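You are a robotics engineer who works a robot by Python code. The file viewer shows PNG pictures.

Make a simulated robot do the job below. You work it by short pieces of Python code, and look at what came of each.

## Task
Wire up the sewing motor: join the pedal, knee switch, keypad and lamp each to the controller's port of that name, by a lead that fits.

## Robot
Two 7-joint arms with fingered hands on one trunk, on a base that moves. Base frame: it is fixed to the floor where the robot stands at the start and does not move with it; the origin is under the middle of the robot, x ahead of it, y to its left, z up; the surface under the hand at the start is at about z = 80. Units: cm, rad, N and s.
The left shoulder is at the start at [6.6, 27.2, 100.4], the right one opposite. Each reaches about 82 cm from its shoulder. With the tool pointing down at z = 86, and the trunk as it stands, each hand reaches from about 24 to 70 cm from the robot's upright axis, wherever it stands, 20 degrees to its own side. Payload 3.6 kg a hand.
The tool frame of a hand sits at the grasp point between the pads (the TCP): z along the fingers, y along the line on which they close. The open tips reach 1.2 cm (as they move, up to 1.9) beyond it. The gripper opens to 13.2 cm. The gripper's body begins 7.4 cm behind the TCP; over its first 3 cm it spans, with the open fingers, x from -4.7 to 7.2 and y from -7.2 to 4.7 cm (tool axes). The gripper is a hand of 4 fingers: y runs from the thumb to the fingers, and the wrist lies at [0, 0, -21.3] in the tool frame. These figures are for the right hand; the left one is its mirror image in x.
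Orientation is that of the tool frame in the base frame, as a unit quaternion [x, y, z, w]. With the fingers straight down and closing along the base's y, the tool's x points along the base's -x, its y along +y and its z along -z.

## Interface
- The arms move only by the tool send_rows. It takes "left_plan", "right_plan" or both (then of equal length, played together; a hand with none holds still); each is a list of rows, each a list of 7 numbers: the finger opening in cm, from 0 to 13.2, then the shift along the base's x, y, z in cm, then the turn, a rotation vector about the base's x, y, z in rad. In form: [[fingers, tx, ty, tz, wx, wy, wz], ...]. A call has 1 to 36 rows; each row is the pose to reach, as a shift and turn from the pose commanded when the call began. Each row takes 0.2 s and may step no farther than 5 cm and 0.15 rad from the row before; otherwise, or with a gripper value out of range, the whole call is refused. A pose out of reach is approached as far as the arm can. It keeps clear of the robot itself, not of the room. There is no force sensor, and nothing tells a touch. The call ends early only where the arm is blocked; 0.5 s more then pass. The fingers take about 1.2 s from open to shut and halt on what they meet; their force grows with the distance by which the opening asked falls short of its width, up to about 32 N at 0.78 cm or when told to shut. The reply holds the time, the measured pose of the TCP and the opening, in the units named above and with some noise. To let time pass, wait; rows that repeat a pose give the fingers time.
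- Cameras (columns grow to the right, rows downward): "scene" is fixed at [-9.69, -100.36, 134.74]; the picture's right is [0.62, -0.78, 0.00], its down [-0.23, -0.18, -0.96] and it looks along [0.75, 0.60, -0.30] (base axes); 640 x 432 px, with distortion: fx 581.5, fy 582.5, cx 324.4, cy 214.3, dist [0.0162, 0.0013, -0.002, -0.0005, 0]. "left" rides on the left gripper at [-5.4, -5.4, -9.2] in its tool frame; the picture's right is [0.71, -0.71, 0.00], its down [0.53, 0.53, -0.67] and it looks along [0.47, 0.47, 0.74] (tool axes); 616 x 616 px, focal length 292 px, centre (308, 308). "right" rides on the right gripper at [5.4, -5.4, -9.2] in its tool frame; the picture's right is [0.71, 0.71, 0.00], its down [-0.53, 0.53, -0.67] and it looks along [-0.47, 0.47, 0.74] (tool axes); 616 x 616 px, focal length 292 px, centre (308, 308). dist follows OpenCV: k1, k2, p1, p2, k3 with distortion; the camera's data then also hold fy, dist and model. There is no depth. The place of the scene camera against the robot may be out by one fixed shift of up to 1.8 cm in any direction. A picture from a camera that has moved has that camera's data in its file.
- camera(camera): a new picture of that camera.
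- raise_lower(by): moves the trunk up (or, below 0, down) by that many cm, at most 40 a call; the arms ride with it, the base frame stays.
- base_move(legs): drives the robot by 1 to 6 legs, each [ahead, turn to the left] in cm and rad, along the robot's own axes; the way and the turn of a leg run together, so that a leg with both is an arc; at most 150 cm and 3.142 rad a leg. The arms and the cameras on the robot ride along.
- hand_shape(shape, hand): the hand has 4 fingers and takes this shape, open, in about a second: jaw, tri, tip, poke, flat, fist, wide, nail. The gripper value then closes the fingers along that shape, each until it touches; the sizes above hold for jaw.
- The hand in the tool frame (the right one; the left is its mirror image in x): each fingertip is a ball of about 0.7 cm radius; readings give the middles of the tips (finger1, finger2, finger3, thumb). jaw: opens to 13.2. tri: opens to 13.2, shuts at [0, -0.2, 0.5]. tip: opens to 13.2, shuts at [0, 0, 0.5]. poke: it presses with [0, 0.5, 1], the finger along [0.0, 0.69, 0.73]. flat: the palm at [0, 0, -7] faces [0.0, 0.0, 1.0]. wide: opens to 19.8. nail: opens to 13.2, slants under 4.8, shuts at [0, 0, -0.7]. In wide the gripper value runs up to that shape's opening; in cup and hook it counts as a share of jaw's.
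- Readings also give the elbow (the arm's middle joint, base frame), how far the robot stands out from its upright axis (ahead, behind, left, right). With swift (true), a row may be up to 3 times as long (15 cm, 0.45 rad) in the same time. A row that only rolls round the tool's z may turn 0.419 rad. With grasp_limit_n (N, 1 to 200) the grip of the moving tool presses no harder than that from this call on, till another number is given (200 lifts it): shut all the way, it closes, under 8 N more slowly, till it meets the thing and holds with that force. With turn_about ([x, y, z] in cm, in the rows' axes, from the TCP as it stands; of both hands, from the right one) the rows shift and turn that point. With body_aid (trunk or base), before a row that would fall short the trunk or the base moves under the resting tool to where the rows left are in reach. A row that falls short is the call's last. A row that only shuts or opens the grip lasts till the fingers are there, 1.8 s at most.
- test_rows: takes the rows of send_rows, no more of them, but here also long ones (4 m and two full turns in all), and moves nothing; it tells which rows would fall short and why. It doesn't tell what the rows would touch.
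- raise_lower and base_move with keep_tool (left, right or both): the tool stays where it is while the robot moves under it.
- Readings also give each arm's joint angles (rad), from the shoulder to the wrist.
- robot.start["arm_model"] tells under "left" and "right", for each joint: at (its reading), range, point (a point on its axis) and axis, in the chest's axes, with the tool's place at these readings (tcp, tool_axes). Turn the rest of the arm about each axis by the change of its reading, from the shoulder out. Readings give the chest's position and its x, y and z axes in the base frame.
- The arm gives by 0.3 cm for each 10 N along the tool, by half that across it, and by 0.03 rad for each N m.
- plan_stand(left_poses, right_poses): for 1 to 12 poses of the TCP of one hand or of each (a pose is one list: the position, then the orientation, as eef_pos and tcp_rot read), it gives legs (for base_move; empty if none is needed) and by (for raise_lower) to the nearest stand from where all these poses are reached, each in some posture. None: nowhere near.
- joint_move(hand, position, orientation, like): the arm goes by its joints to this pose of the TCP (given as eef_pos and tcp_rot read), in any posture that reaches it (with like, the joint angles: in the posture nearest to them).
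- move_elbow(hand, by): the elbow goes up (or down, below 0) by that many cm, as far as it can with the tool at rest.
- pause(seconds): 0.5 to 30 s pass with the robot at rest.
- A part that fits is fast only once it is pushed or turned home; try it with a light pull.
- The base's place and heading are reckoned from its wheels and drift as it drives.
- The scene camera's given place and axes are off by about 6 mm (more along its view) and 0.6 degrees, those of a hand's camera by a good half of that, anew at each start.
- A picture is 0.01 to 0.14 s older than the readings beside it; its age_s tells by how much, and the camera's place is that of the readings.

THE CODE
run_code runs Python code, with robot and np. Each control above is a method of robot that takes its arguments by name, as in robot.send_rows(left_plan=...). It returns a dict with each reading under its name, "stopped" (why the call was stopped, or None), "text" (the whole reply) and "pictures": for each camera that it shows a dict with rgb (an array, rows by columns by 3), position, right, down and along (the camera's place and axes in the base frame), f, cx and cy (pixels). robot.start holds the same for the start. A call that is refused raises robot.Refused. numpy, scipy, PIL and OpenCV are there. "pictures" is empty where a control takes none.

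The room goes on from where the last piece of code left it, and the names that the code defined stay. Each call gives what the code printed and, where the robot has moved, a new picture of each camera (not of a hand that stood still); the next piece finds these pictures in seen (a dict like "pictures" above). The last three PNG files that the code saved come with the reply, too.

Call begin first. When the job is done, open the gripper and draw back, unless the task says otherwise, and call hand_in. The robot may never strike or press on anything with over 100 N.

Request:
begin()

```text
The code runs in /workdir/runs/start0.
time: 0.0
left_eef_pos: [48.53, 7.84, 114.49]
left_tcp_rot: [0.0, 1.0, 0.0, -0.001]
left_finger_gap: 13.18
left_shape: jaw
left_fingertips: [[-7.36, 0.08, 0.53], [0.02, 7.29, 0.54], [7.29, -0.06, 0.49], [-0.06, -7.3, 0.55]]
left_joint angles: [2.471, 0.541, -1.607, 0.728, -0.867, 2.011, -0.773]
left_elbow: [29.48, 24.33, 122.1]
right_eef_pos: [35.39, -22.37, 114.55]
right_tcp_rot: [0.001, 1.0, 0.0, 0.0]
right_finger_gap: 13.19
right_shape: jaw
right_fingertips: [[7.2, -0.03, 0.55], [0.0, 7.25, 0.52], [-7.21, 0.01, 0.53], [0.0, -7.34, 0.49]]
right_joint angles: [2.496, 1.213, -1.428, 1.602, 2.384, -2.011, -0.468]
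right_elbow: [22.17, -44.17, 121.96]
trunk travel left (down, up): [-25.0, 42.6]
robot x, y, heading: [0.06, 0.25, -0.001]
stands out: [56.5, 25.0, 33.5, 50.8]
chest position: [3.03, -0.04, 97.25]
chest axes: [[0.9904, 0.0, -0.138], [0.0, 1.0, 0.0], [0.138, 0.0, 0.9904]]
at 0 s; pictures: scene, right, left
```

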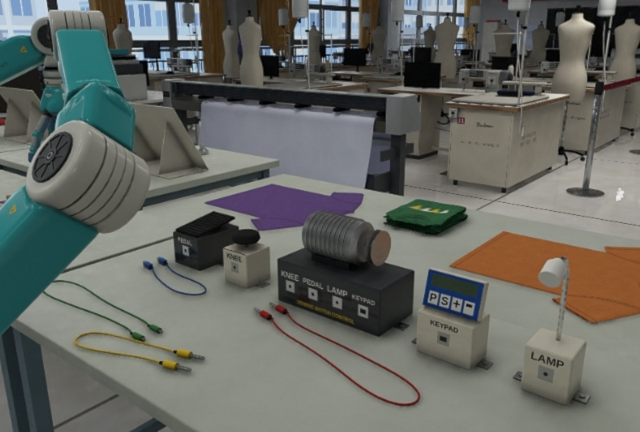

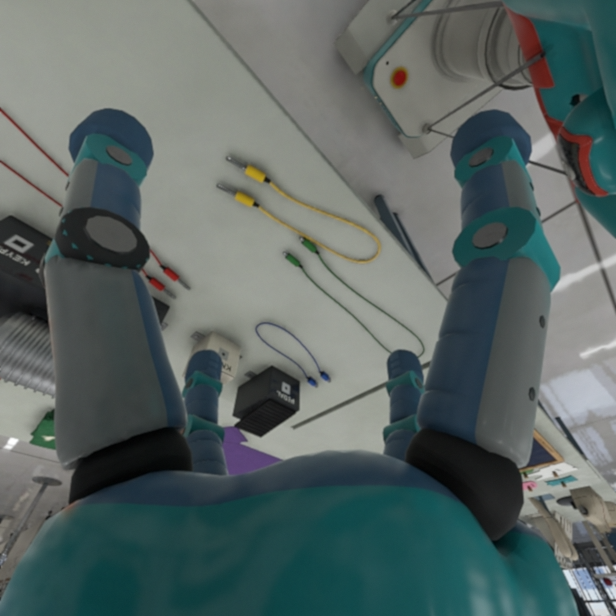

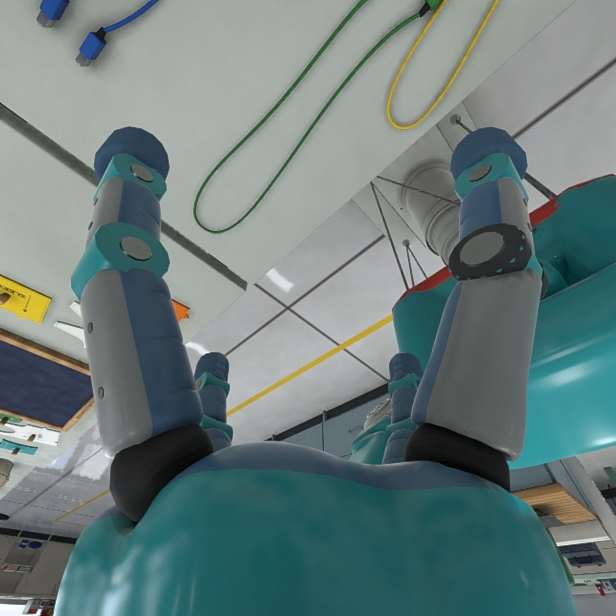

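```python
import cv2, json
from PIL import Image
print(robot.start.keys())
print(robot.start['text'])
print(json.dumps(robot.start['arm_model'],default=lambda o: np.asarray(o).tolist()))
P=robot.start['pictures']
for k,v in P.items():
    print(k,{a:(b if a!='rgb' else b.shape) for a,b in v.items()})
im=Image.fromarray(P['scene']['rgb'])
im.crop((140,190,430,360)).resize((1450,850),Image.LANCZOS).save('a.png')
im.crop((380,240,640,420)).resize((1300,900),Image.LANCZOS).save('b.png')
im.crop((20,240,300,400)).resize((1400,800),Image.LANCZOS).save('c.png')
```

```text
dict_keys(['stopped', 'text', 'time', 'left_eef_pos', 'left_tcp_rot', 'left_finger_gap', 'left_shape', 'left_fingertips', 'left_joint angles', 'left_elbow', 'right_eef_pos', 'right_tcp_rot', 'right_finger_gap', 'right_shape', 'right_fingertips', 'right_joint angles', 'right_elbow', 'trunk travel left (down, up)', 'robot x, y, heading', 'stands out', 'chest position', 'chest axes', 'pictures', 'arm_model'])
time: 0.0
left_eef_pos: [48.53, 7.84, 114.49]
left_tcp_rot: [0.0, 1.0, 0.0, -0.001]
left_finger_gap: 13.18
left_shape: jaw
left_fingertips: [[-7.36, 0.08, 0.53], [0.02, 7.29, 0.54], [7.29, -0.06, 0.49], [-0.06, -7.3, 0.55]]
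left_joint angles: [2.471, 0.541, -1.607, 0.728, -0.867, 2.011, -0.773]
left_elbow: [29.48, 24.33, 122.1]
right_eef_pos: [35.39, -22.37, 114.55]
right_tcp_rot: [0.001, 1.0, 0.0, 0.0]
right_finger_gap: 13.19
right_shape: jaw
right_fingertips: [[7.2, -0.03, 0.55], [0.0, 7.25, 0.52], [-7.21, 0.01, 0.53], [0.0, -7.34, 0.49]]
right_joint angles: [2.496, 1.213, -1.428, 1.602, 2.384, -2.011, -0.468]
right_elbow: [22.17, -44.17, 121.96]
trunk travel left (down, up): [-25.0, 42.6]
robot x, y, heading: [0.06, 0.25, -0.001]
stands out: [56.5, 25.0, 33.5, 50.8]
chest position: [3.03, -0.04, 97.25]
chest axes: [[0.9904, 0.0, -0.138], [0.0, 1.0, 0.0], [0.138, 0.0, 0.9904]]
{"left": {"at": [2.47139, 0.54053, -1.60658, 0.7278, -0.86795, 2.01132, -0.77318], "range": [[-1.15192, 2.96706], [-0.40143, 2.56563], [-2.56563, 2.56563], [0.03491, 2.51327], [-2.86234, 2.86234], [-2.00713, 2.00713], [-3.00197, 3.00197]], "point": [[1.89, 21.46, 0.14], [3.13, 27.2, 3.57], [8.77, 27.23, 11.04], [22.45, 24.44, 28.09], [28.46, 20.6, 34.61], [39.56, 7.93, 44.59], [40.32, 7.93, 39.15]], "axis": [[0.0003, -0.9553, -0.2955], [-0.7842, -0.1836, 0.5927], [-0.6026, -0.0026, -0.7981], [0.7784, 0.2187, -0.5885], [-0.567, 0.6472, -0.5096], [0.7087, 0.6986, 0.0986], [-0.138, 0.0001, 0.9904]], "slides": [false, false, false, false, false, false, false], "tcp": [42.5, 7.93, 23.51], "tool_axes": [[-0.9904, -0.0003, -0.138], [-0.0003, 1.0, -0.0001], [0.138, -0.0001, -0.9904]]}, "right": {"at": [2.49582, 1.21213, -1.42768, 1.60204, 2.3836, -2.01132, -0.46845], "range": [[-1.15192, 2.96706], [-0.40143, 2.56563], [-2.56563, 2.56563], [0.03491, 2.51327], [-2.86234, 2.86234], [-2.00713, 2.00713], [-3.00197, 3.00197]], "point": [[1.89, -21.46, 0.14], [3.09, -27.19, 3.6], [6.53, -32.91, 10.16], [15.6, -43.96, 26.93], [19.89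, -38.22, 33.43], [26.65, -22.41, 42.79], [27.41, -22.41, 37.35]], "axis": [[-0.0003, -0.9553, 0.2955], [0.7992, -0.1778, -0.5741], [0.3676, -0.6111, 0.701], [-0.8588, 0.0661, 0.508], [0.3451, 0.8075, 0.4784], [0.884, -0.451, 0.1236], [0.1383, -0.0003, -0.9904]], "slides": [false, false, false, false, false, false, false], "tcp": [29.59, -22.42, 21.71], "tool_axes": [[-0.9904, -0.0005, -0.1383], [-0.0005, 1.0, -0.0004], [0.1383, -0.0003, -0.9904]]}}
scene {'position': array([  -9.69, -100.36,  134.74]), 'right': array([ 0.6245, -0.781 ,  0.    ]), 'down': array([-0.2308, -0.1845, -0.9553]), 'along': array([ 0.7461,  0.5966, -0.2955]), 'f': 581.5, 'cx': 324.4, 'cy': 214.3, 'fy': 582.5, 'dist': array([ 0.0162,  0.0013, -0.002 , -0.0005,  0.    ]), 'model': 'radial', 'age_s': 0.099, 'rgb': (432, 640, 3)}
right {'position': array([ 30.03, -27.8 , 123.61]), 'right': array([-0.7076,  0.7066, -0.0008]), 'down': array([0.5267, 0.5282, 0.6661]), 'along': array([ 0.4711,  0.4709, -0.7459]), 'f': 292.5, 'cx': 308.0, 'cy': 308.0, 'age_s': 0.024, 'rgb': (616, 616, 3)}
left {'position': array([ 53.92,   2.54, 123.64]), 'right': array([-7.068e-01, -7.074e-01,  4.000e-04]), 'down': array([-0.5266,  0.5265,  0.6675]), 'along': array([-0.4725,  0.4715, -0.7446]), 'f': 292.5, 'cx': 308.0, 'cy': 308.0, 'age_s': 0.043, 'rgb': (616, 616, 3)}
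at 0 s; pictures: a.png, b.png, c.png
```

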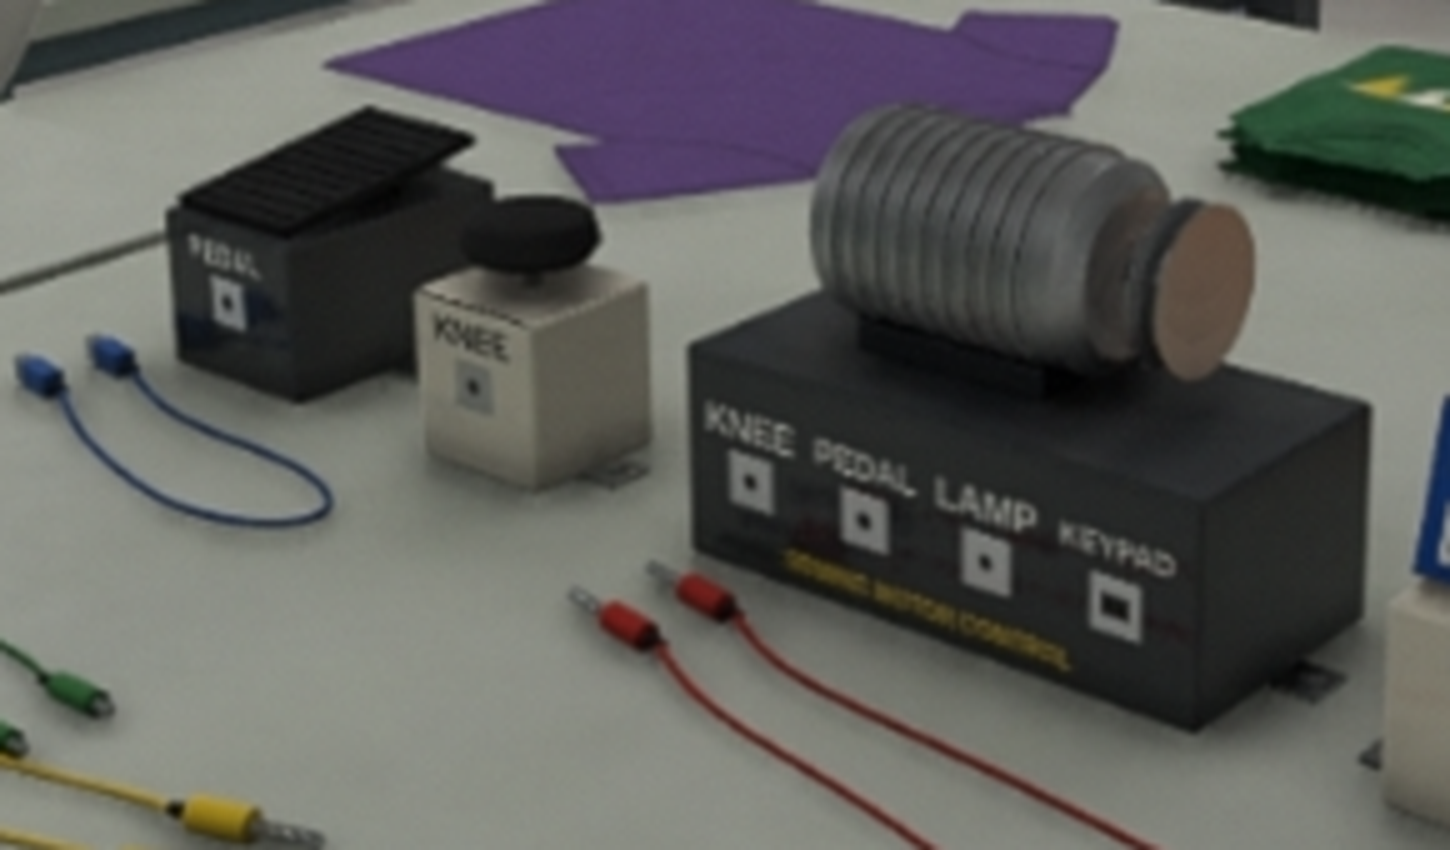

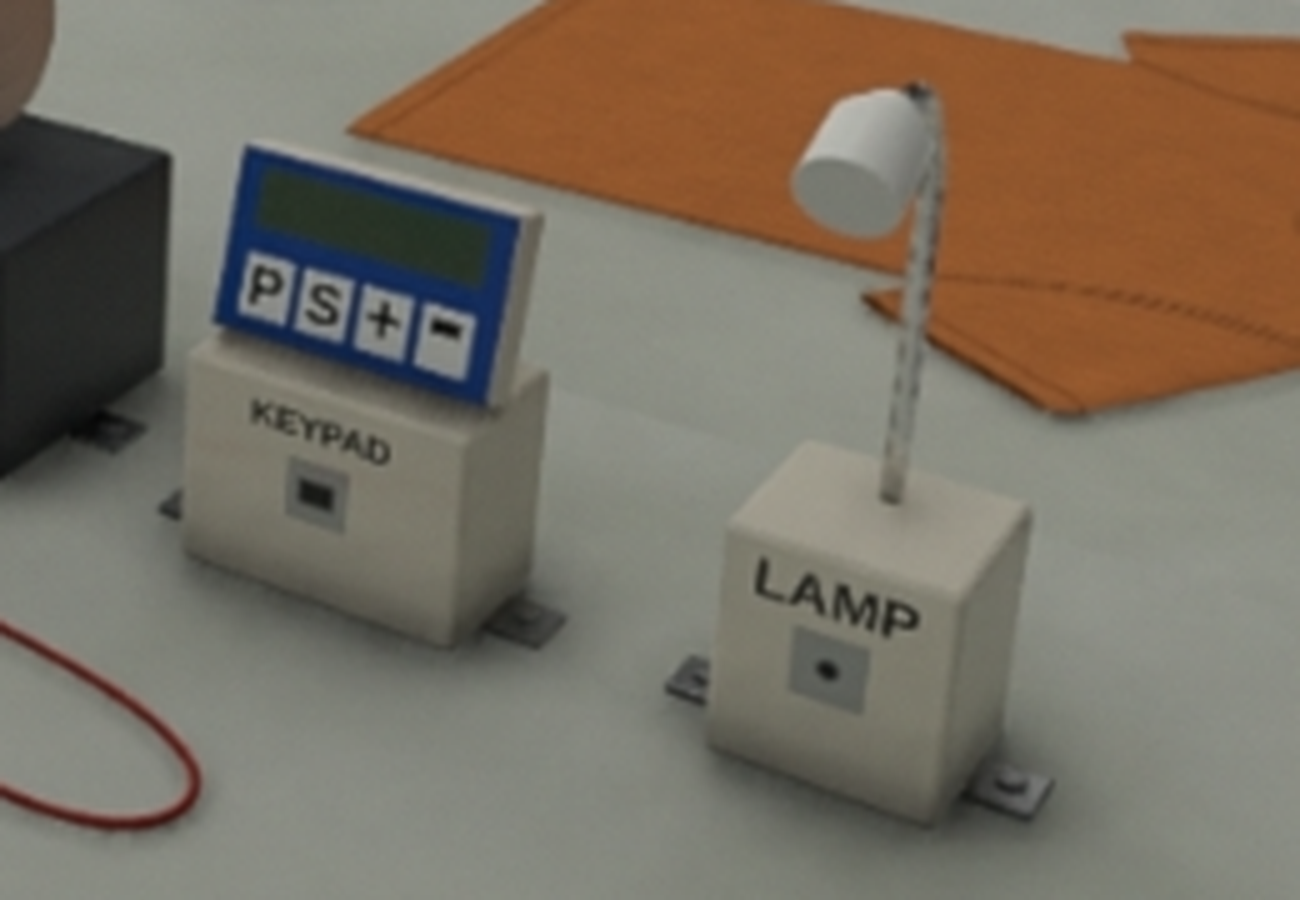

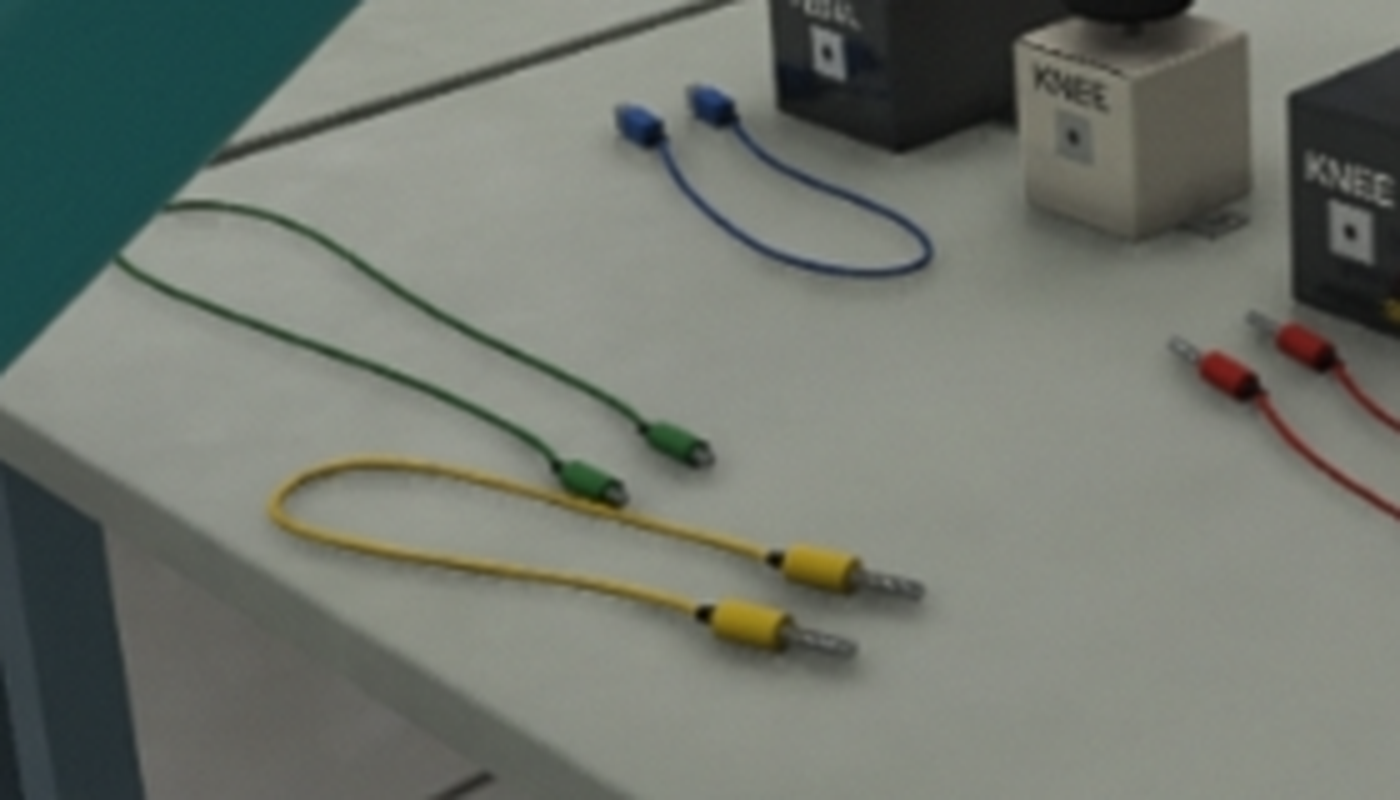

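```python
from scipy.spatial.transform import Rotation as Rot
from scipy.optimize import least_squares
np.set_printoptions(precision=2,suppress=True,linewidth=160)
def ray(c,uv):
    u,v=uv
    fy=c.get('fy',c['f'])
    if 'dist' in c:
        K=np.array([[c['f'],0,c['cx']],[0,fy,c['cy']],[0,0,1.]])
        x,y=cv2.undistortPoints(np.array([[[u,v]]],float),K,np.array(c['dist']))[0,0]
    else:
        x=(u-c['cx'])/c['f'];y=(v-c['cy'])/fy
    d=x*np.array(c['right'])+y*np.array(c['down'])+np.array(c['along'])
    return np.array(c['position'],float),d/np.linalg.norm(d)
def onz(c,uv,z=80):
    o,d=ray(c,uv);return o+d*(z-o[2])/d[2]
def onplane(c,uv,p,n):
    o,d=ray(c,uv);return o+d*np.dot(np.array(p)-o,n)/np.dot(d,n)
def proj(c,p):
    q=np.asarray(p,float)-c['position']
    M=np.linalg.inv(np.array([c['right'],c['down'],c['along']]).T)
    q=q@M.T
    x=q[...,0]/q[...,2];y=q[...,1]/q[...,2]
    if 'dist' in c:
        k1,k2,p1,p2,k3=c['dist'];r2=x*x+y*y
        s=1+k1*r2+k2*r2*r2
        x,y=x*s+2*p1*x*y+p2*(r2+2*x*x),y*s+p1*(r2+2*y*y)+2*p2*x*y
    return np.stack([c['cx']+c['f']*x,c['cy']+c.get('fy',c['f'])*y],-1)
def tri(obs):
    A=np.zeros((3,3));b=np.zeros(3)
    for c,uv in obs:
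        o,d=ray(c,uv);M=np.eye(3)-np.outer(d,d);A+=M;b+=M@o
    p=np.linalg.solve(A,b)
    return p,[proj(c,p)-np.array(uv) for c,uv in obs]
S0=P['scene'];R0=P['right'];L0=P['left']
for n,uv in dict(ctrlL=(279,300),ctrlR=(379,336),ctrlRB=(412,314),kneeL=(225,280),kneeR=(246,288),pedL=(176,261),pedR=(199,270),keyL=(417,350),keyR=(471,369),lampL=(522,389),lampR=(566,404),
  blue1=(148,265),blue2=(162,261),bluebend=(206,290),red1=(265,314),red2=(281,309),redbend=(418,400),gr1=(138,336),gr2=(155,328),ye1=(170,365),ye2=(184,353),yebend=(75,341),edge1=(20,322),edge2=(146,400)).items():
    print(n,onz(S0,uv,80))
print(tri([(S0,(170,365)),(R0,(256,174))]))
print(tri([(S0,(184,353)),(R0,(245,199))]))
print(tri([(S0,(162,261)),(R0,(312,381)),(L0,(53,8))]))
print(tri([(S0,(148,265)),(R0,(325,376)),(L0,(93,46))]))
```

```text
ctrlL [ 73.58 -21.23  80.  ]
ctrlR [ 73.93 -46.78  80.  ]
ctrlRB [ 85.77 -47.02  80.  ]
kneeL [73.57 -4.09 80.  ]
kneeR [ 73.48 -11.17  80.  ]
pedL [73.92 14.5  80.  ]
pedR [73.71  5.36 80.  ]
keyL [ 73.95 -55.01  80.  ]
keyR [ 74.24 -65.4   80.  ]
lampL [ 73.92 -74.37  80.  ]
lampR [ 74.27 -81.13  80.  ]
blue1 [67.91 17.74 80.  ]
blue2 [71.72 17.25 80.  ]
bluebend [67.14 -4.95 80.  ]
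red1 [ 66.96 -23.48  80.  ]
red2 [ 70.68 -24.5   80.  ]
redbend [ 60.82 -62.77  80.  ]
gr1 [ 45.4  -11.02  80.  ]
gr2 [ 49.31 -10.88  80.  ]
ye1 [ 42.86 -24.09  80.  ]
ye2 [ 46.9  -22.79  80.  ]
yebend [37.   -3.48 80.  ]
edge1 [34.19 12.09 80.  ]
edge2 [ 34.26 -29.46  80.  ]
(array([ 44.34, -23.16,  79.3 ]), [array([ 3.9 , -1.84]), array([ 4.54, -2.09])])
(array([ 48.23, -22.13,  79.56]), [array([ 3.74, -2.04]), array([ 4.38, -2.18])])
(array([74.88, 19.73, 78.9 ]), [array([ 4.66, -1.83]), array([ 3.17, -0.89]), array([4.44, 4.4 ])])
(array([70.74, 19.99, 79.08]), [array([ 4.46, -2.  ]), array([ 2.53, -1.54]), array([3.05, 4.94])])
at 0 s; pictures: none, as the robot has not moved
```

```python
def show(r,keys=('eef_pos','tcp_rot','finger_gap','fingertips','joint angles','elbow'),h=None):
    print('t',r.get('time'),'stopped',r.get('stopped'))
    for hh in ([h] if h else ['left','right']):
        for k in keys:
            if hh+'_'+k in r: print(hh,k,r[hh+'_'+k])
pics={}
for sh in ['tri','tip','nail']:
    r=robot.hand_shape(shape=sh,hand='right');print(sh,r['right_fingertips'],r['right_finger_gap'])
    for g in [4.0,1.5]:
        r=robot.send_rows(right_plan=[[g,0,0,0,0,0,0]])
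        print('  ',g,r['right_fingertips'],r['right_finger_gap'], list(r['pictures'].keys()))
    c=robot.camera(camera='right')['pictures']['right'];Image.fromarray(c['rgb']).save(sh+'.png')
print(r['text'])
```

```text
tri [[7.2, -0.03, 0.55], [0.0, 7.25, 0.52], [-7.21, 0.01, 0.53], [0.0, -7.34, 0.49]] 13.19
   4.0 [[2.63, -0.01, 0.55], [0.02, 2.63, 0.49], [-2.57, -0.06, 0.65], [-0.04, -2.73, 0.49]] 3.96 []
   1.5 [[1.37, -0.01, 0.54], [0.0, 1.35, 0.55], [-1.29, 0.0, 0.54], [0.01, -1.34, 0.5]] 1.32 []
tip [[8.87, -0.03, -0.25], [-0.06, 7.14, 0.49], [-8.84, -0.04, -0.27], [0.0, -7.24, 0.66]] 12.49
   4.0 [[9.59, -0.05, -0.88], [-0.02, 2.37, 0.48], [-9.58, -0.02, -0.93], [0.0, -2.62, 0.53]] 3.73 []
   1.5 [[9.5, -0.02, -0.79], [-0.03, 0.96, 0.44], [-9.44, -0.03, -0.78], [-0.05, -1.18, 0.48]] 1.3 []
nail [[9.54, 0.04, -0.95], [0.03, 7.08, 0.63], [-9.58, -0.05, -1.01], [0.04, -7.22, 0.65]] 13.12
   4.0 [[9.32, 0.07, -0.7], [0.03, 2.6, -0.77], [-9.29, -0.01, -0.71], [-0.01, -2.56, -0.66]] 3.8 []
   1.5 [[9.52, -0.05, -0.84], [-0.03, 0.93, -0.99], [-9.52, -0.01, -0.84], [-0.09, -1.19, -0.79]] 1.27 []
time: 14.7
left_eef_pos: [48.51, 7.84, 114.45]
left_tcp_rot: [0.0, 1.0, 0.0, -0.001]
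left_finger_gap: 13.18
left_shape: jaw
left_fingertips: [[-7.36, 0.08, 0.53], [0.02, 7.29, 0.54], [7.29, -0.06, 0.49], [-0.06, -7.3, 0.55]]
left_joint angles: [2.471, 0.541, -1.606, 0.73, -0.867, 2.011, -0.771]
left_elbow: [29.2, 24.62, 121.67]
right_eef_pos: [35.27, -22.29, 114.65]
right_tcp_rot: [0.001, 1.0, 0.0, -0.001]
right_finger_gap: 1.27
right_shape: nail
right_fingertips: [[9.52, -0.05, -0.84], [-0.03, 0.93, -0.99], [-9.52, -0.01, -0.84], [-0.09, -1.19, -0.79]]
right_joint angles: [2.498, 1.21, -1.426, 1.599, 2.386, -2.016, -0.468]
right_elbow: [22.23, -43.98, 121.79]
right joints allow a turn about the tool's z of: [3.665, -2.443]
trunk travel left (down, up): [-25.0, 42.6]
robot x, y, heading: [0.06, 0.25, -0.001]
stands out: [56.5, 25.0, 33.5, 50.7]
chest position: [3.03, -0.04, 97.25]
chest axes: [[0.9904, 0.0, -0.1381], [0.0, 1.0, 0.0], [0.1381, 0.0, 0.9904]]
at 15 s; pictures: scene, right, tri.png, tip.png, nail.png
```

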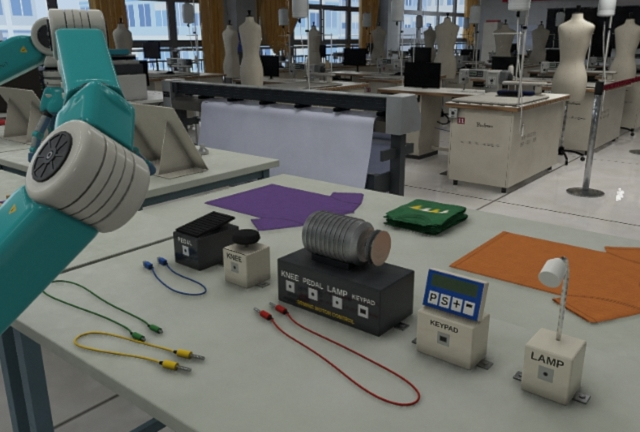

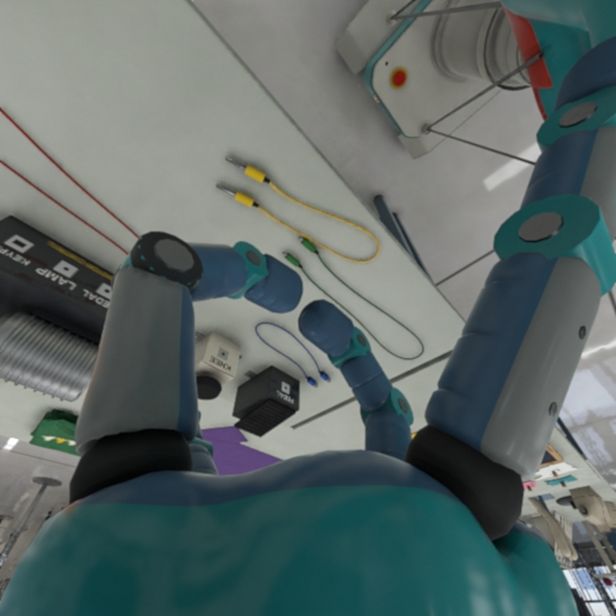

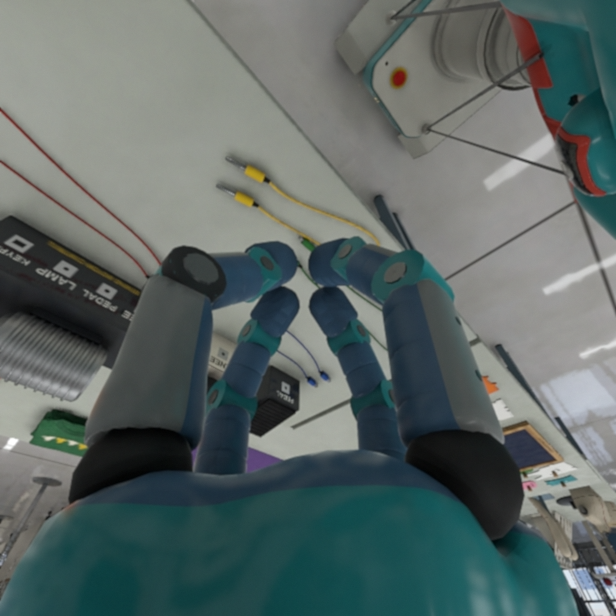

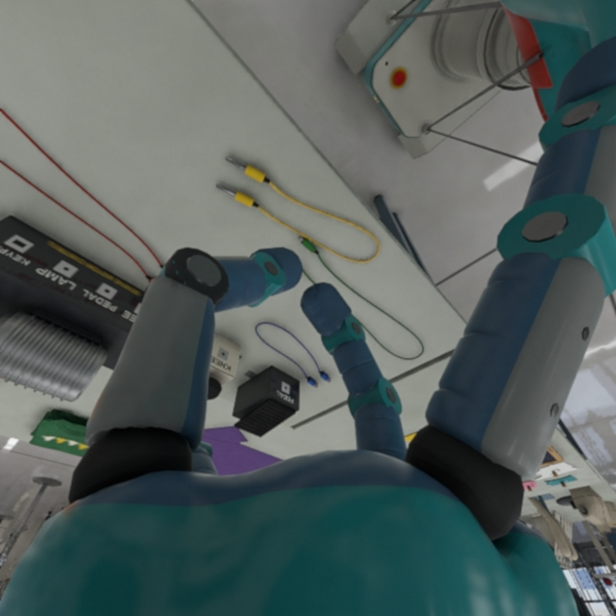

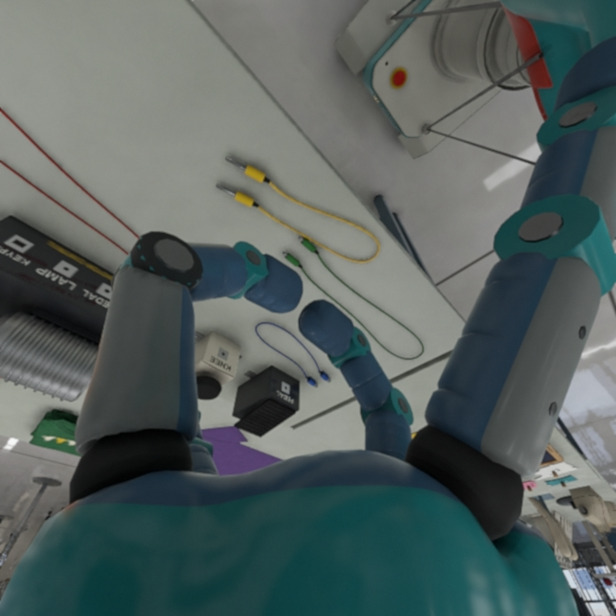

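```python
ST={}
def upd(r):
    for k,v in r.items():
        if k not in('pictures','text'): ST[k]=v
    ST['text']=r.get('text')
    return r
upd(r)
GAP={'left':13.2,'right':1.5}
def pose(h):
    return np.array(ST[h+'_eef_pos'],float),Rot.from_quat(ST[h+'_tcp_rot'])
def unit(v): v=np.array(v,float);return v/np.linalg.norm(v)
CD={'right':unit([1,-1,0]),'left':unit([-1,-1,0])}
def orient(h,z,c):
    z=unit(z);c=np.array(c,float);c=unit(c-z*np.dot(c,z))
    A=np.array([c,np.cross(z,c),z]).T
    ct=CD[h];zt=np.array([0,0,1.]);B=np.array([ct,np.cross(zt,ct),zt]).T
    return Rot.from_matrix(A@B.T)
def mkrows(h,p,R=None,g=None,step=3.0,rstep=0.12,p0=None,R0=None):
    pa,Ra=pose(h)
    if p0 is not None: pa=p0
    if R0 is not None: Ra=R0
    if R is None: w=np.zeros(3)
    else: w=(R*Ra.inv()).as_rotvec()
    d=np.array(p,float)-pa
    n=max(1,int(np.ceil(max(np.linalg.norm(d)/step,np.linalg.norm(w)/rstep))))
    g=GAP[h] if g is None else g
    return [[float(g)]+list(map(float,d*(i+1)/n))+list(map(float,w*(i+1)/n)) for i in range(n)]
def test(h,p,R=None):
    rows=mkrows(h,p,R,step=8,rstep=0.3)
    return robot.test_rows(**{h+'_plan':rows})['text']
def go(h,p,R=None,g=None,step=3.0,rstep=0.12,verbose=True,**kw):
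    if g is not None: GAP[h]=g
    while True:
        rows=mkrows(h,p,R,g,step,rstep)
        r=upd(robot.send_rows(**{h+'_plan':rows[:36]},**kw))
        if len(rows)<=36 or r['stopped']: break
    pa,Ra=pose(h)
    if verbose: print(h,'at',pa,'err',pa-np.array(p),'rot err %.3f'%(0 if R is None else (R*Ra.inv()).magnitude()),'gap',ST[h+'_finger_gap'],'stop',r['stopped'],'j',np.array(ST[h+'_joint angles']))
    return r
def rel(h,d,w=(0,0,0),g=None,step=3.0,rstep=0.12,verbose=True,**kw):
    if g is not None: GAP[h]=g
    d=np.array(d,float);w=np.array(w,float)
    n=max(1,int(np.ceil(max(np.linalg.norm(d)/step,np.linalg.norm(w)/rstep)-1e-9)))
    rows=[[float(GAP[h])]+list(map(float,d*(i+1)/n))+list(map(float,w*(i+1)/n)) for i in range(n)]
    r=upd(robot.send_rows(**{h+'_plan':rows},**kw))
    if verbose: print(h,'at',pose(h)[0],'gap',ST[h+'_finger_gap'],'stop',r['stopped'])
    return r
def grip(h,g,**kw):
    GAP[h]=g
    r=upd(robot.send_rows(**{h+'_plan':[[g,0,0,0,0,0,0]]},**kw))
    print(h,'gap',ST[h+'_finger_gap'],'tips',ST[h+'_fingertips'],r['stopped'])
    return r
def shape(h,s):
    r=upd(robot.hand_shape(shape=s,hand=h));GAP[h]=13.2;return r
def cam(n,save=None):
    r=upd(robot.camera(camera=n));c=r['pictures'][n]
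    c['st']=dict(ST)
    if save: Image.fromarray(c['rgb']).save(save+'.png')
    return c
def crop(c,box,name,s=None,gain=1.0):
    x0,y0,x1,y1=[int(v) for v in box]
    s=s or max(1,int(1000/max(x1-x0,y1-y0)))
    a=c['rgb'] if isinstance(c,dict) else c
    im=Image.fromarray(a).crop((x0,y0,x1,y1)).resize(((x1-x0)*s,(y1-y0)*s),Image.BICUBIC)
    a=np.array(im)
    if gain!=1: a=np.clip(a*float(gain),0,255).astype(np.uint8)
    a=np.ascontiguousarray(a)
    st=10 if (x1-x0)<160 else 20 if (x1-x0)<330 else 50
    for x in range((x0//st+1)*st,x1,st):
        X=int((x-x0+.5)*s);cv2.line(a,(X,0),(X,8),(255,0,255),1);cv2.putText(a,str(x),(X-14,22),0,0.45,(255,0,255),1)
    for y in range((y0//st+1)*st,y1,st):
        Y=int((y-y0+.5)*s);cv2.line(a,(0,Y),(8,Y),(255,0,255),1);cv2.putText(a,str(y),(10,Y+4),0,0.45,(255,0,255),1)
    if name: Image.fromarray(a).save(name+'.png')
    return a
def tilt(th,yaw=0):
    th=np.radians(th);yaw=np.radians(yaw)
    return np.array([np.sin(th)*np.cos(yaw),np.sin(th)*np.sin(yaw),-np.cos(th)])
for h,y in (('right',-34),('left',5)):
  for nm,c in (('camback',[-1,0,-1]),('camtop',[1,0,1]),('camL',[0,1,0]),('camR',[0,-1,0])):
    R=orient(h,tilt(40),c)
    print(h,nm,test(h,[70,y,88],R))
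```

```text
right camback every row is in reach
right fingertips at the last pose, as now bent (base frame): [[64.3, -27.4, 84.3], [69.8, -33.5, 89.2], [74.6, -40.8, 93.0], [68.8, -35.0, 88.1]]
right camtop right hand would fall short: row 9 (row 9: joint 7 at its end (1 is at the shoulder); short by 2.0 cm and 0.105 rad; another posture of the arm reaches the last pose; with body_aid the robot looks for a place from which the rows are in reach)
right fingertips at the last pose, as now bent (base frame): [[74.7, -40.8, 92.9], [68.9, -34.8, 88.4], [64.3, -27.4, 84.3], [70.1, -33.3, 89.2]]
right camL every row is in reach
right fingertips at the last pose, as now bent (base frame): [[74.6, -27.4, 92.9], [69.9, -34.8, 89.2], [64.3, -40.9, 84.3], [68.8, -33.3, 88.1]]
right camR every row is in reach
right fingertips at the last pose, as now bent (base frame): [[64.4, -40.9, 84.3], [68.9, -33.5, 88.4], [74.6, -27.4, 92.9], [70.1, -35.0, 89.2]]
left camback every row is in reach
left fingertips at the last pose, as now bent (base frame): [[66.2, -0.1, 84.5], [74.1, -0.1, 91.1], [74.1, 10.2, 91.1], [66.2, 10.2, 84.5]]
left camtop every row is in reach
left fingertips at the last pose, as now bent (base frame): [[74.1, 10.2, 91.1], [66.2, 10.2, 84.5], [66.2, -0.1, 84.5], [74.1, -0.1, 91.1]]
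left camL every row is in reach
left fingertips at the last pose, as now bent (base frame): [[66.2, 10.2, 84.5], [66.2, -0.1, 84.5], [74.1, -0.1, 91.1], [74.1, 10.2, 91.1]]
left camR every row is in reach
left fingertips at the last pose, as now bent (base frame): [[74.1, -0.1, 91.1], [74.1, 10.2, 91.1], [66.2, 10.2, 84.5], [66.2, -0.1, 84.5]]
at 15 s; pictures: scene
```

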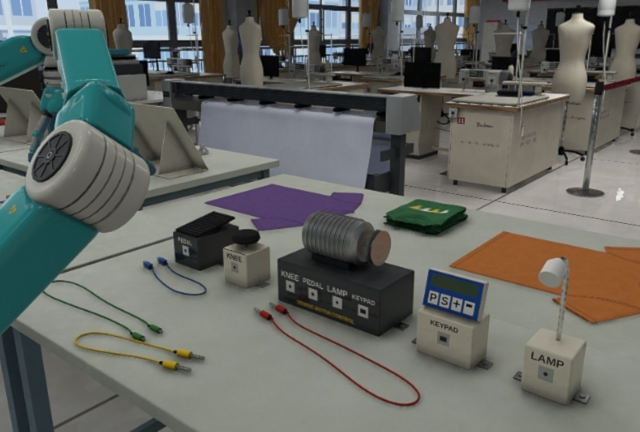

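```python
shape('right','jaw')
R=orient('right',tilt(25),[-1,0,-1])
go('right',[55,-33,102],R)
go('right',[63,-33,89],R)
A1=cam('right','A1')
crop(A1,(130,130,490,400),'a')
```

```text
right at [ 55.1  -33.2  102.08] err [ 0.1  -0.2   0.08] rot err 0.008 gap 13.15 stop None j [ 2.21  1.4  -1.63  1.66  1.8  -1.41 -0.08]
right at [ 62.87 -32.79  88.9 ] err [-0.13  0.21 -0.1 ] rot err 0.011 gap 13.15 stop None j [ 1.96  1.21 -1.74  1.5   1.7  -1.11 -0.09]
at 19 s; pictures: scene, right, A1.png, a.png
```

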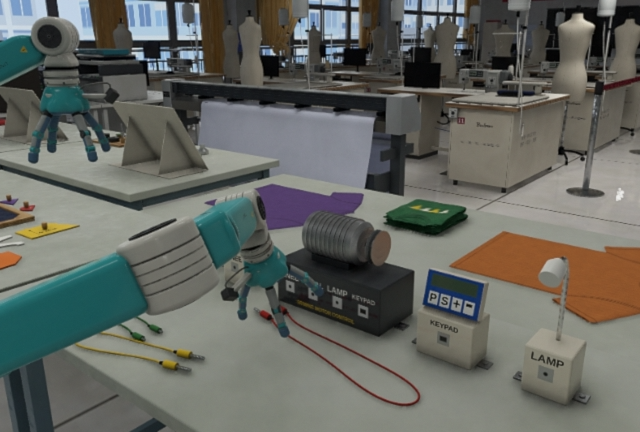

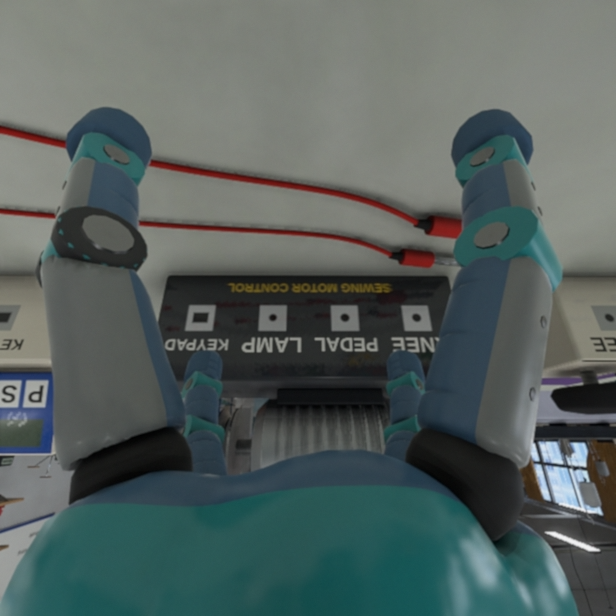

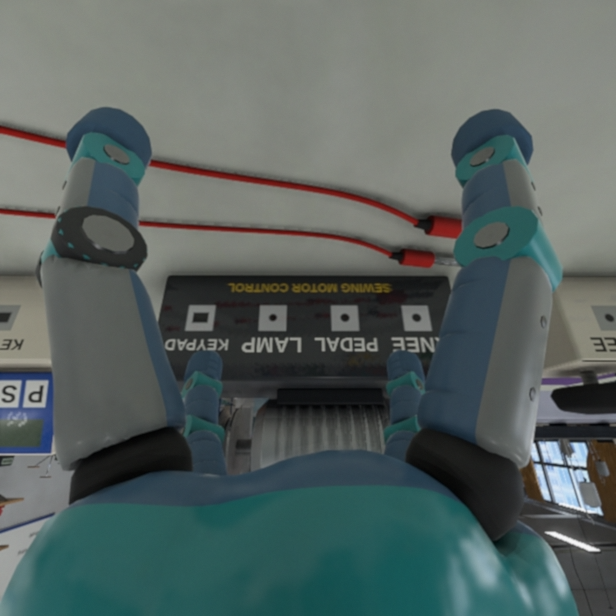

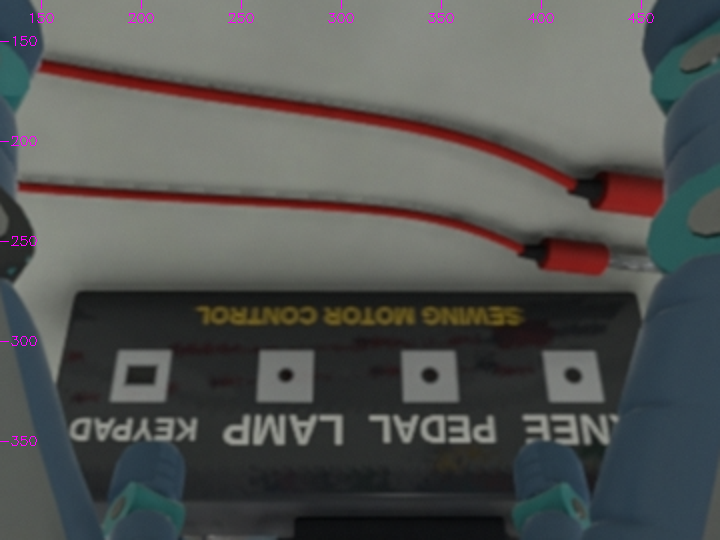

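```python
for i in range(5):
    c=cam('right');print(c['position'],ST['right_eef_pos'],ST['right_tcp_rot'],np.round(c['along'],4).tolist())
V=[A1]
for p,th in (([66,-40,88],25),([66,-27,88],25),([66,-20,89],25),([66,-33,96],15),([60,-45,92],25)):
    go('right',p,orient('right',tilt(th),[-1,0,-1]));V.append(cam('right'))
Image.fromarray(np.vstack([np.hstack([v['rgb'] for v in V[:3]]),np.hstack([v['rgb'] for v in V[3:6]])])).save('a.png')
```

```text
[ 52.03 -32.82  93.95] [62.87, -32.79, 88.9] [0.377, 0.902, 0.081, 0.196] [0.9168, -0.0052, -0.3994]
[ 52.03 -32.82  93.95] [62.87, -32.79, 88.9] [0.377, 0.902, 0.081, 0.196] [0.9168, -0.0052, -0.3994]
[ 52.03 -32.82  93.95] [62.87, -32.79, 88.9] [0.377, 0.902, 0.081, 0.196] [0.9168, -0.0052, -0.3994]
[ 52.03 -32.82  93.95] [62.87, -32.79, 88.9] [0.377, 0.902, 0.081, 0.196] [0.9168, -0.0052, -0.3994]
[ 52.03 -32.82  93.95] [62.87, -32.79, 88.9] [0.377, 0.902, 0.081, 0.196] [0.9168, -0.0052, -0.3994]
right at [ 66.05 -40.22  88.01] err [ 0.05 -0.22  0.01] rot err 0.006 gap 13.15 stop None j [ 1.85  1.22 -1.68  1.25  1.77 -1.09 -0.38]
right at [ 65.87 -26.96  88.21] err [-0.13  0.04  0.21] rot err 0.003 gap 13.15 stop None j [ 1.96  1.02 -1.73  1.36  1.7  -1.1  -0.04]
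right at [ 66.09 -19.94  88.83] err [ 0.09  0.06 -0.17] rot err 0.007 gap 13.15 stop None j [ 1.98  0.87 -1.7   1.3   1.67 -1.15  0.08]
right at [ 66.1  -32.89  95.91] err [ 0.1   0.11 -0.09] rot err 0.006 gap 13.15 stop None j [ 1.99  0.97 -1.61  0.93  1.87 -1.47 -0.43]
right at [ 59.75 -45.09  91.88] err [-0.25 -0.09 -0.12] rot err 0.010 gap 13.15 stop None j [ 1.93  1.47 -1.69  1.47  1.76 -1.17 -0.41]
at 26 s; pictures: scene, right, a.png
```

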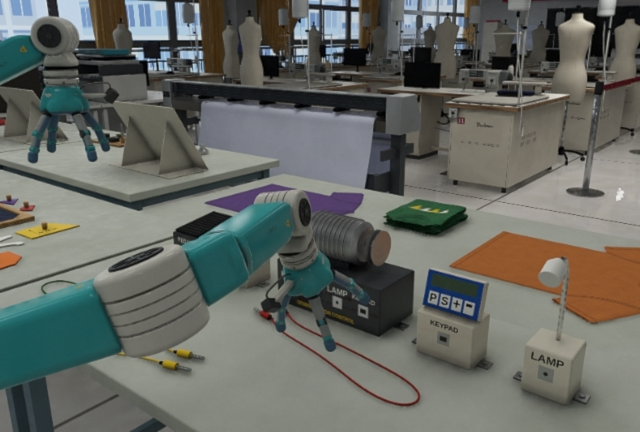

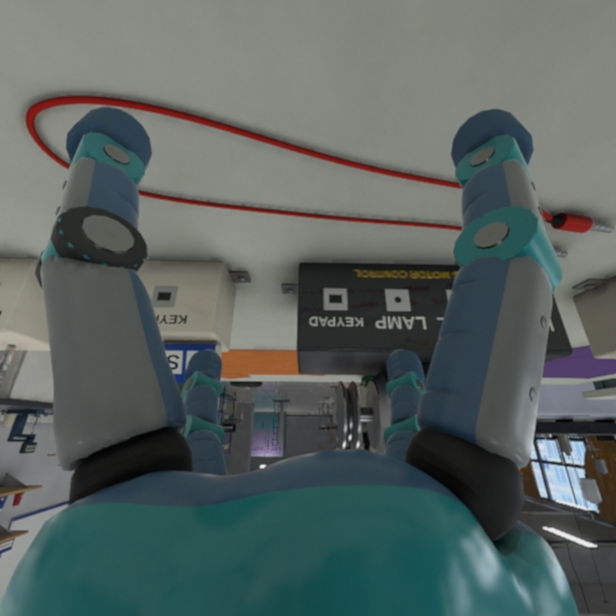

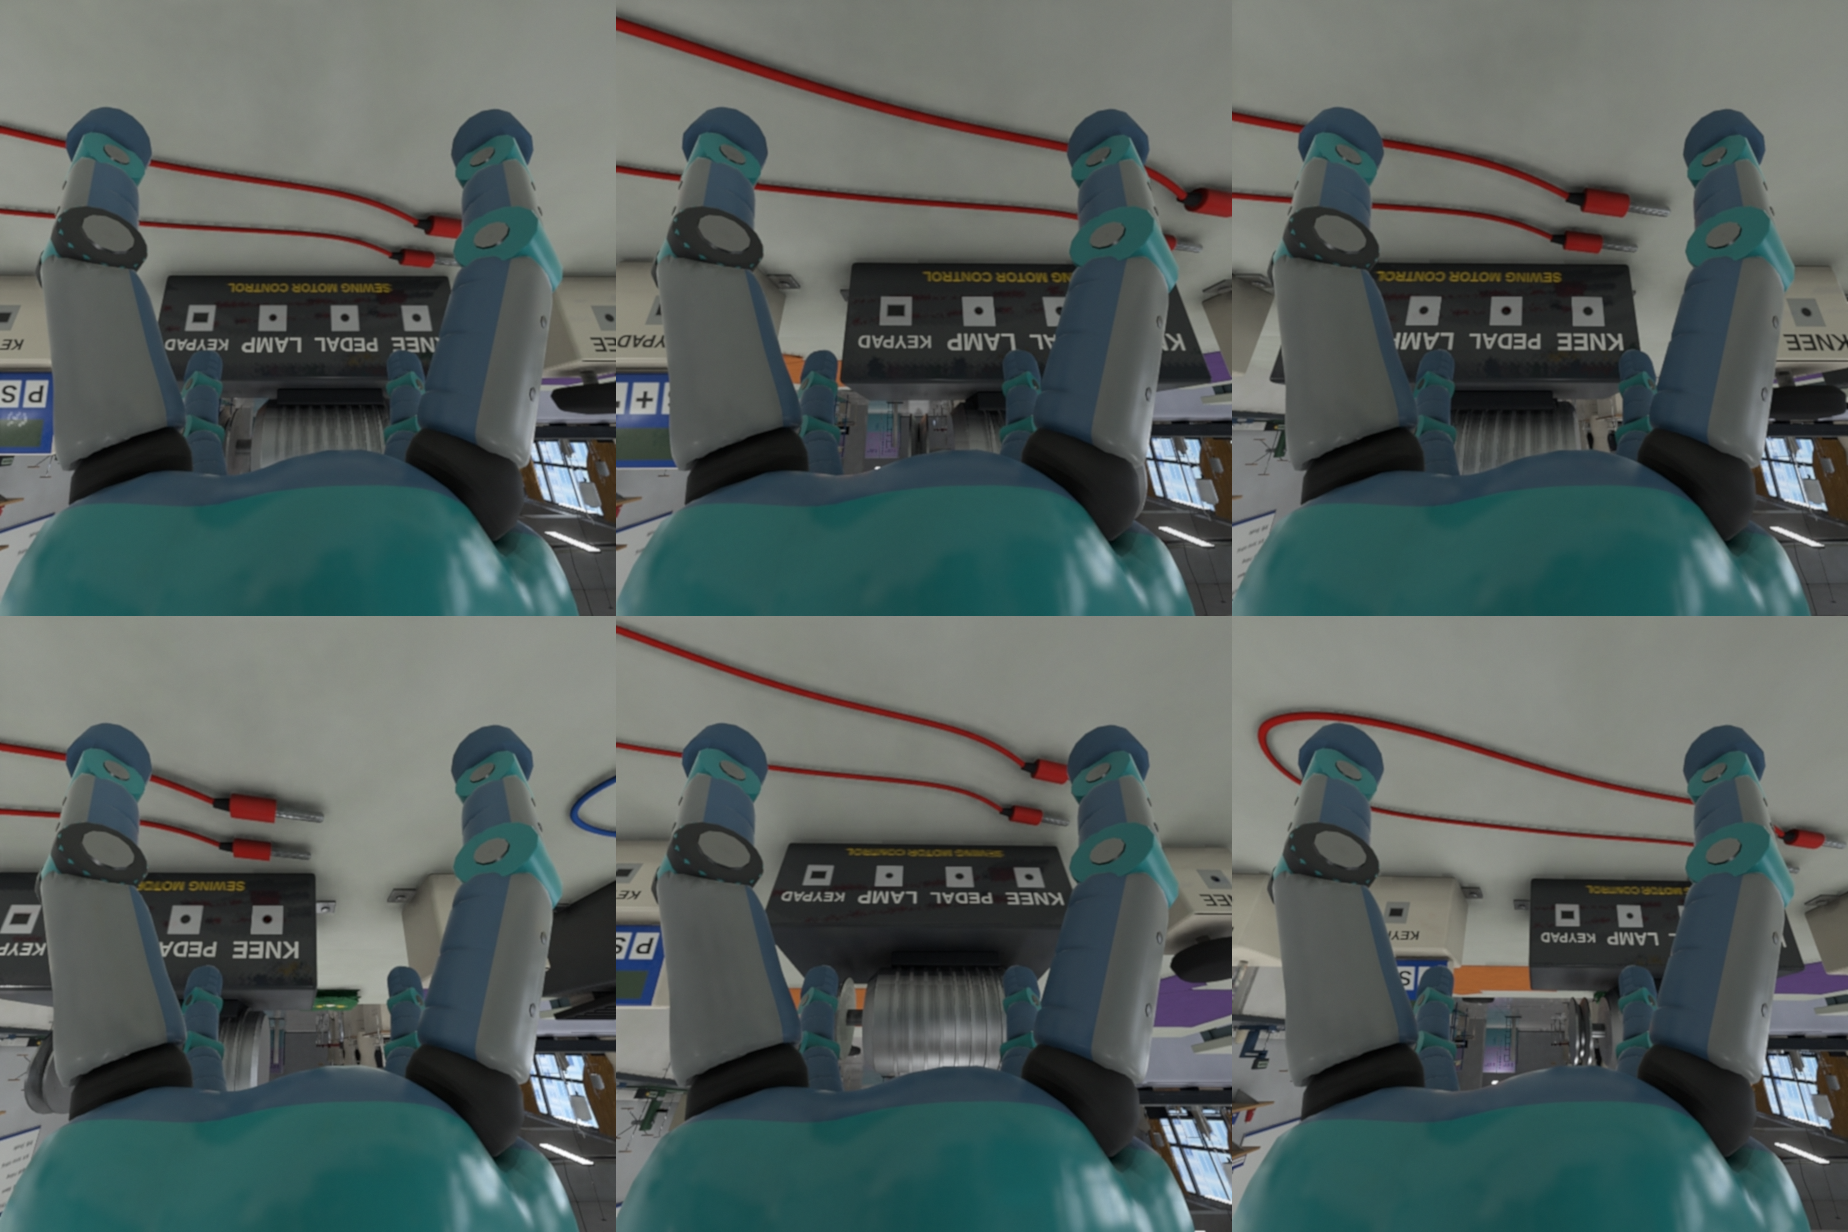

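```python
def hole(c,uv,r=8):
    g=c['rgb'].astype(float).mean(2)
    u,v=uv
    Y,X=np.mgrid[:g.shape[0],:g.shape[1]]
    for it in range(5):
        d=np.hypot(X-u,Y-v)
        ring=g[(d>r)&(d<r+1.5)];bg=np.median(ring)
        m=d<=r
        lo=np.percentile(g[m],3)
        w=np.clip((bg-g)/(bg-lo),0,1)*m
        w2=np.where(w>0.25,w,0)
        u=(w2*X).sum()/w2.sum();v=(w2*Y).sum()/w2.sum()
    return np.array([u,v]),((w>0.5).sum(),w.sum(),bg,lo)
obsC={'cKEY':{0:(200,317),1:(279,311),4:(201,259),5:(335,299)},
'cLAMP':{0:(272,317),1:(362,311),2:(191,310),4:(271,260),5:(397,300)},
'cPED':{0:(344,317),2:(273,310),3:(185,303),4:(342,260)},
'cKNEE':{0:(416,317),2:(355,311),3:(267,303),4:(412,261)}}
PT={}
for n,o in obsC.items():
    ob=[]
    for i,uv in o.items():
        q,info=hole(V[i],uv,10 if n=='cKEY' else 8);ob.append((V[i],q,info))
    p,res=tri([(a,b) for a,b,_ in ob]);PT[n]=p
    ds=[]
    for c,q,info in ob:
        J=np.array([proj(c,p+[0,.1,0])-proj(c,p),proj(c,p+[0,0,.1])-proj(c,p)])*10
        ds.append(np.sqrt(info[1]/abs(np.linalg.det(J))*4/np.pi))
    print(n,p,np.array(res).ravel(),np.round(ds,3).tolist())
crop(V[3],(200,160,340,260),'a')
print(tri([(V[2],(437,212)),(V[3],(322,202))]),tri([(V[2],(405,247)),(V[3],(309,239))]))
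```

```text
cKEY [ 76.05 -42.51  84.29] [ 0.22 -0.41 -1.72  0.2   0.37  0.09  0.84  0.17] [1.221, 1.219, 1.232, 1.201]
cLAMP [ 76.13 -36.1   84.3 ] [ 0.12 -0.22 -1.53  0.39 -0.03 -0.6   0.04  0.25  1.1   0.14] [0.653, 0.644, 0.666, 0.656, 0.653]
cPED [ 76.13 -29.68  84.36] [ 0.42  0.11 -0.29 -0.06 -0.03 -0.3  -0.15  0.22] [0.732, 0.719, 0.758, 0.744]
cKNEE [ 76.22 -23.3   84.36] [ 0.77  0.11 -0.19 -0.01 -0.2  -0.51 -0.4   0.41] [0.755, 0.755, 0.716, 0.779]
(array([ 69.23, -19.14,  80.76]), [array([-0.08,  0.37]), array([ 0.03, -0.37])]) (array([ 72.95, -19.95,  80.73]), [array([-0.08,  0.46]), array([ 0.04, -0.47])])
at 26 s; pictures: a.png
```

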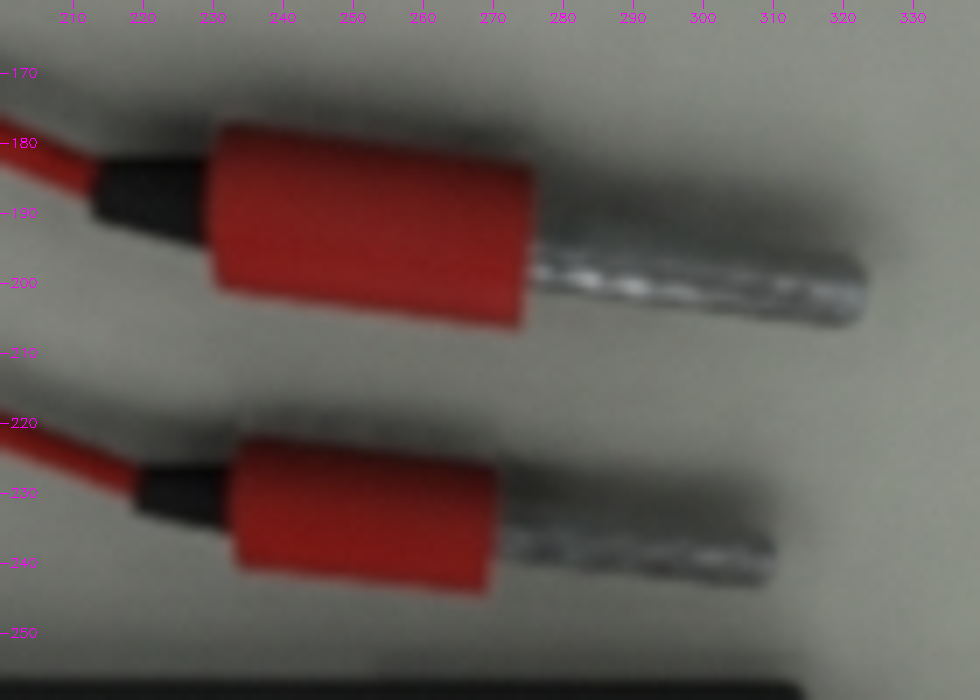

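```python
W=[]
go('right',[64,-58,90],orient('right',tilt(25),[-1,0,-1]));W.append(cam('right'))
R=orient('right',tilt(25,-30),-tilt(90,-30)+[0,0,-1])
print(test('right',[60,-66,90],R))
go('right',[60,-66,90],R);W.append(cam('right'))
R=orient('left',tilt(25),[-1,0,-1])
go('left',[56,8,103],R)
U=[]
for p in ([66,10,89],[66,2,89],[66,-7,89],[64,17,90]):
    go('left',p,R);U.append(cam('left'))
Image.fromarray(np.vstack([np.hstack([v['rgb'] for v in W+U[:1]]),np.hstack([v['rgb'] for v in U[1:4]])])).save('a.png')
```

```text
right at [ 64.1  -57.84  90.06] err [0.1  0.16 0.06] rot err 0.008 gap 13.15 stop None j [ 1.76  1.31 -1.63  0.79  1.97 -1.2  -0.96]
every row is in reach
right fingertips at the last pose, as now bent (base frame): [[58.8, -59.5, 87.5], [66.9, -64.2, 91.9], [61.7, -73.1, 91.9], [53.6, -68.4, 87.5]]
right at [ 60.07 -66.27  90.15] err [ 0.07 -0.27  0.15] rot err 0.005 gap 13.15 stop None j [ 1.82  1.4  -1.79  0.81  1.86 -1.18 -0.49]
left at [ 55.73   8.04 103.01] err [-0.27  0.04  0.01] rot err 0.001 gap 13.18 stop None j [ 2.25  0.76 -1.5   1.4  -1.37  1.49 -2.81]
left at [65.97  9.88 89.13] err [-0.03 -0.12  0.13] rot err 0.002 gap 13.18 stop None j [ 1.97  0.62 -1.58  1.15 -1.53  1.25 -2.96]
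left at [66.24  2.16 89.08] err [0.24 0.16 0.08] rot err 0.002 gap 13.18 stop None j [ 2.    0.37 -1.56  0.88 -1.52  1.29 -2.98]
left at [66.06 -1.37 89.09] err [0.06 5.63 0.09] rot err 0.002 gap 13.18 stop None j [ 2.    0.23 -1.46  0.7  -1.59  1.35 -3.02]
left at [64.05 17.16 89.83] err [ 0.05  0.16 -0.17] rot err 0.006 gap 13.18 stop None j [ 1.9   0.86 -1.46  1.39 -1.62  1.31 -2.96]
at 39 s; pictures: scene, right, left, a.png
```

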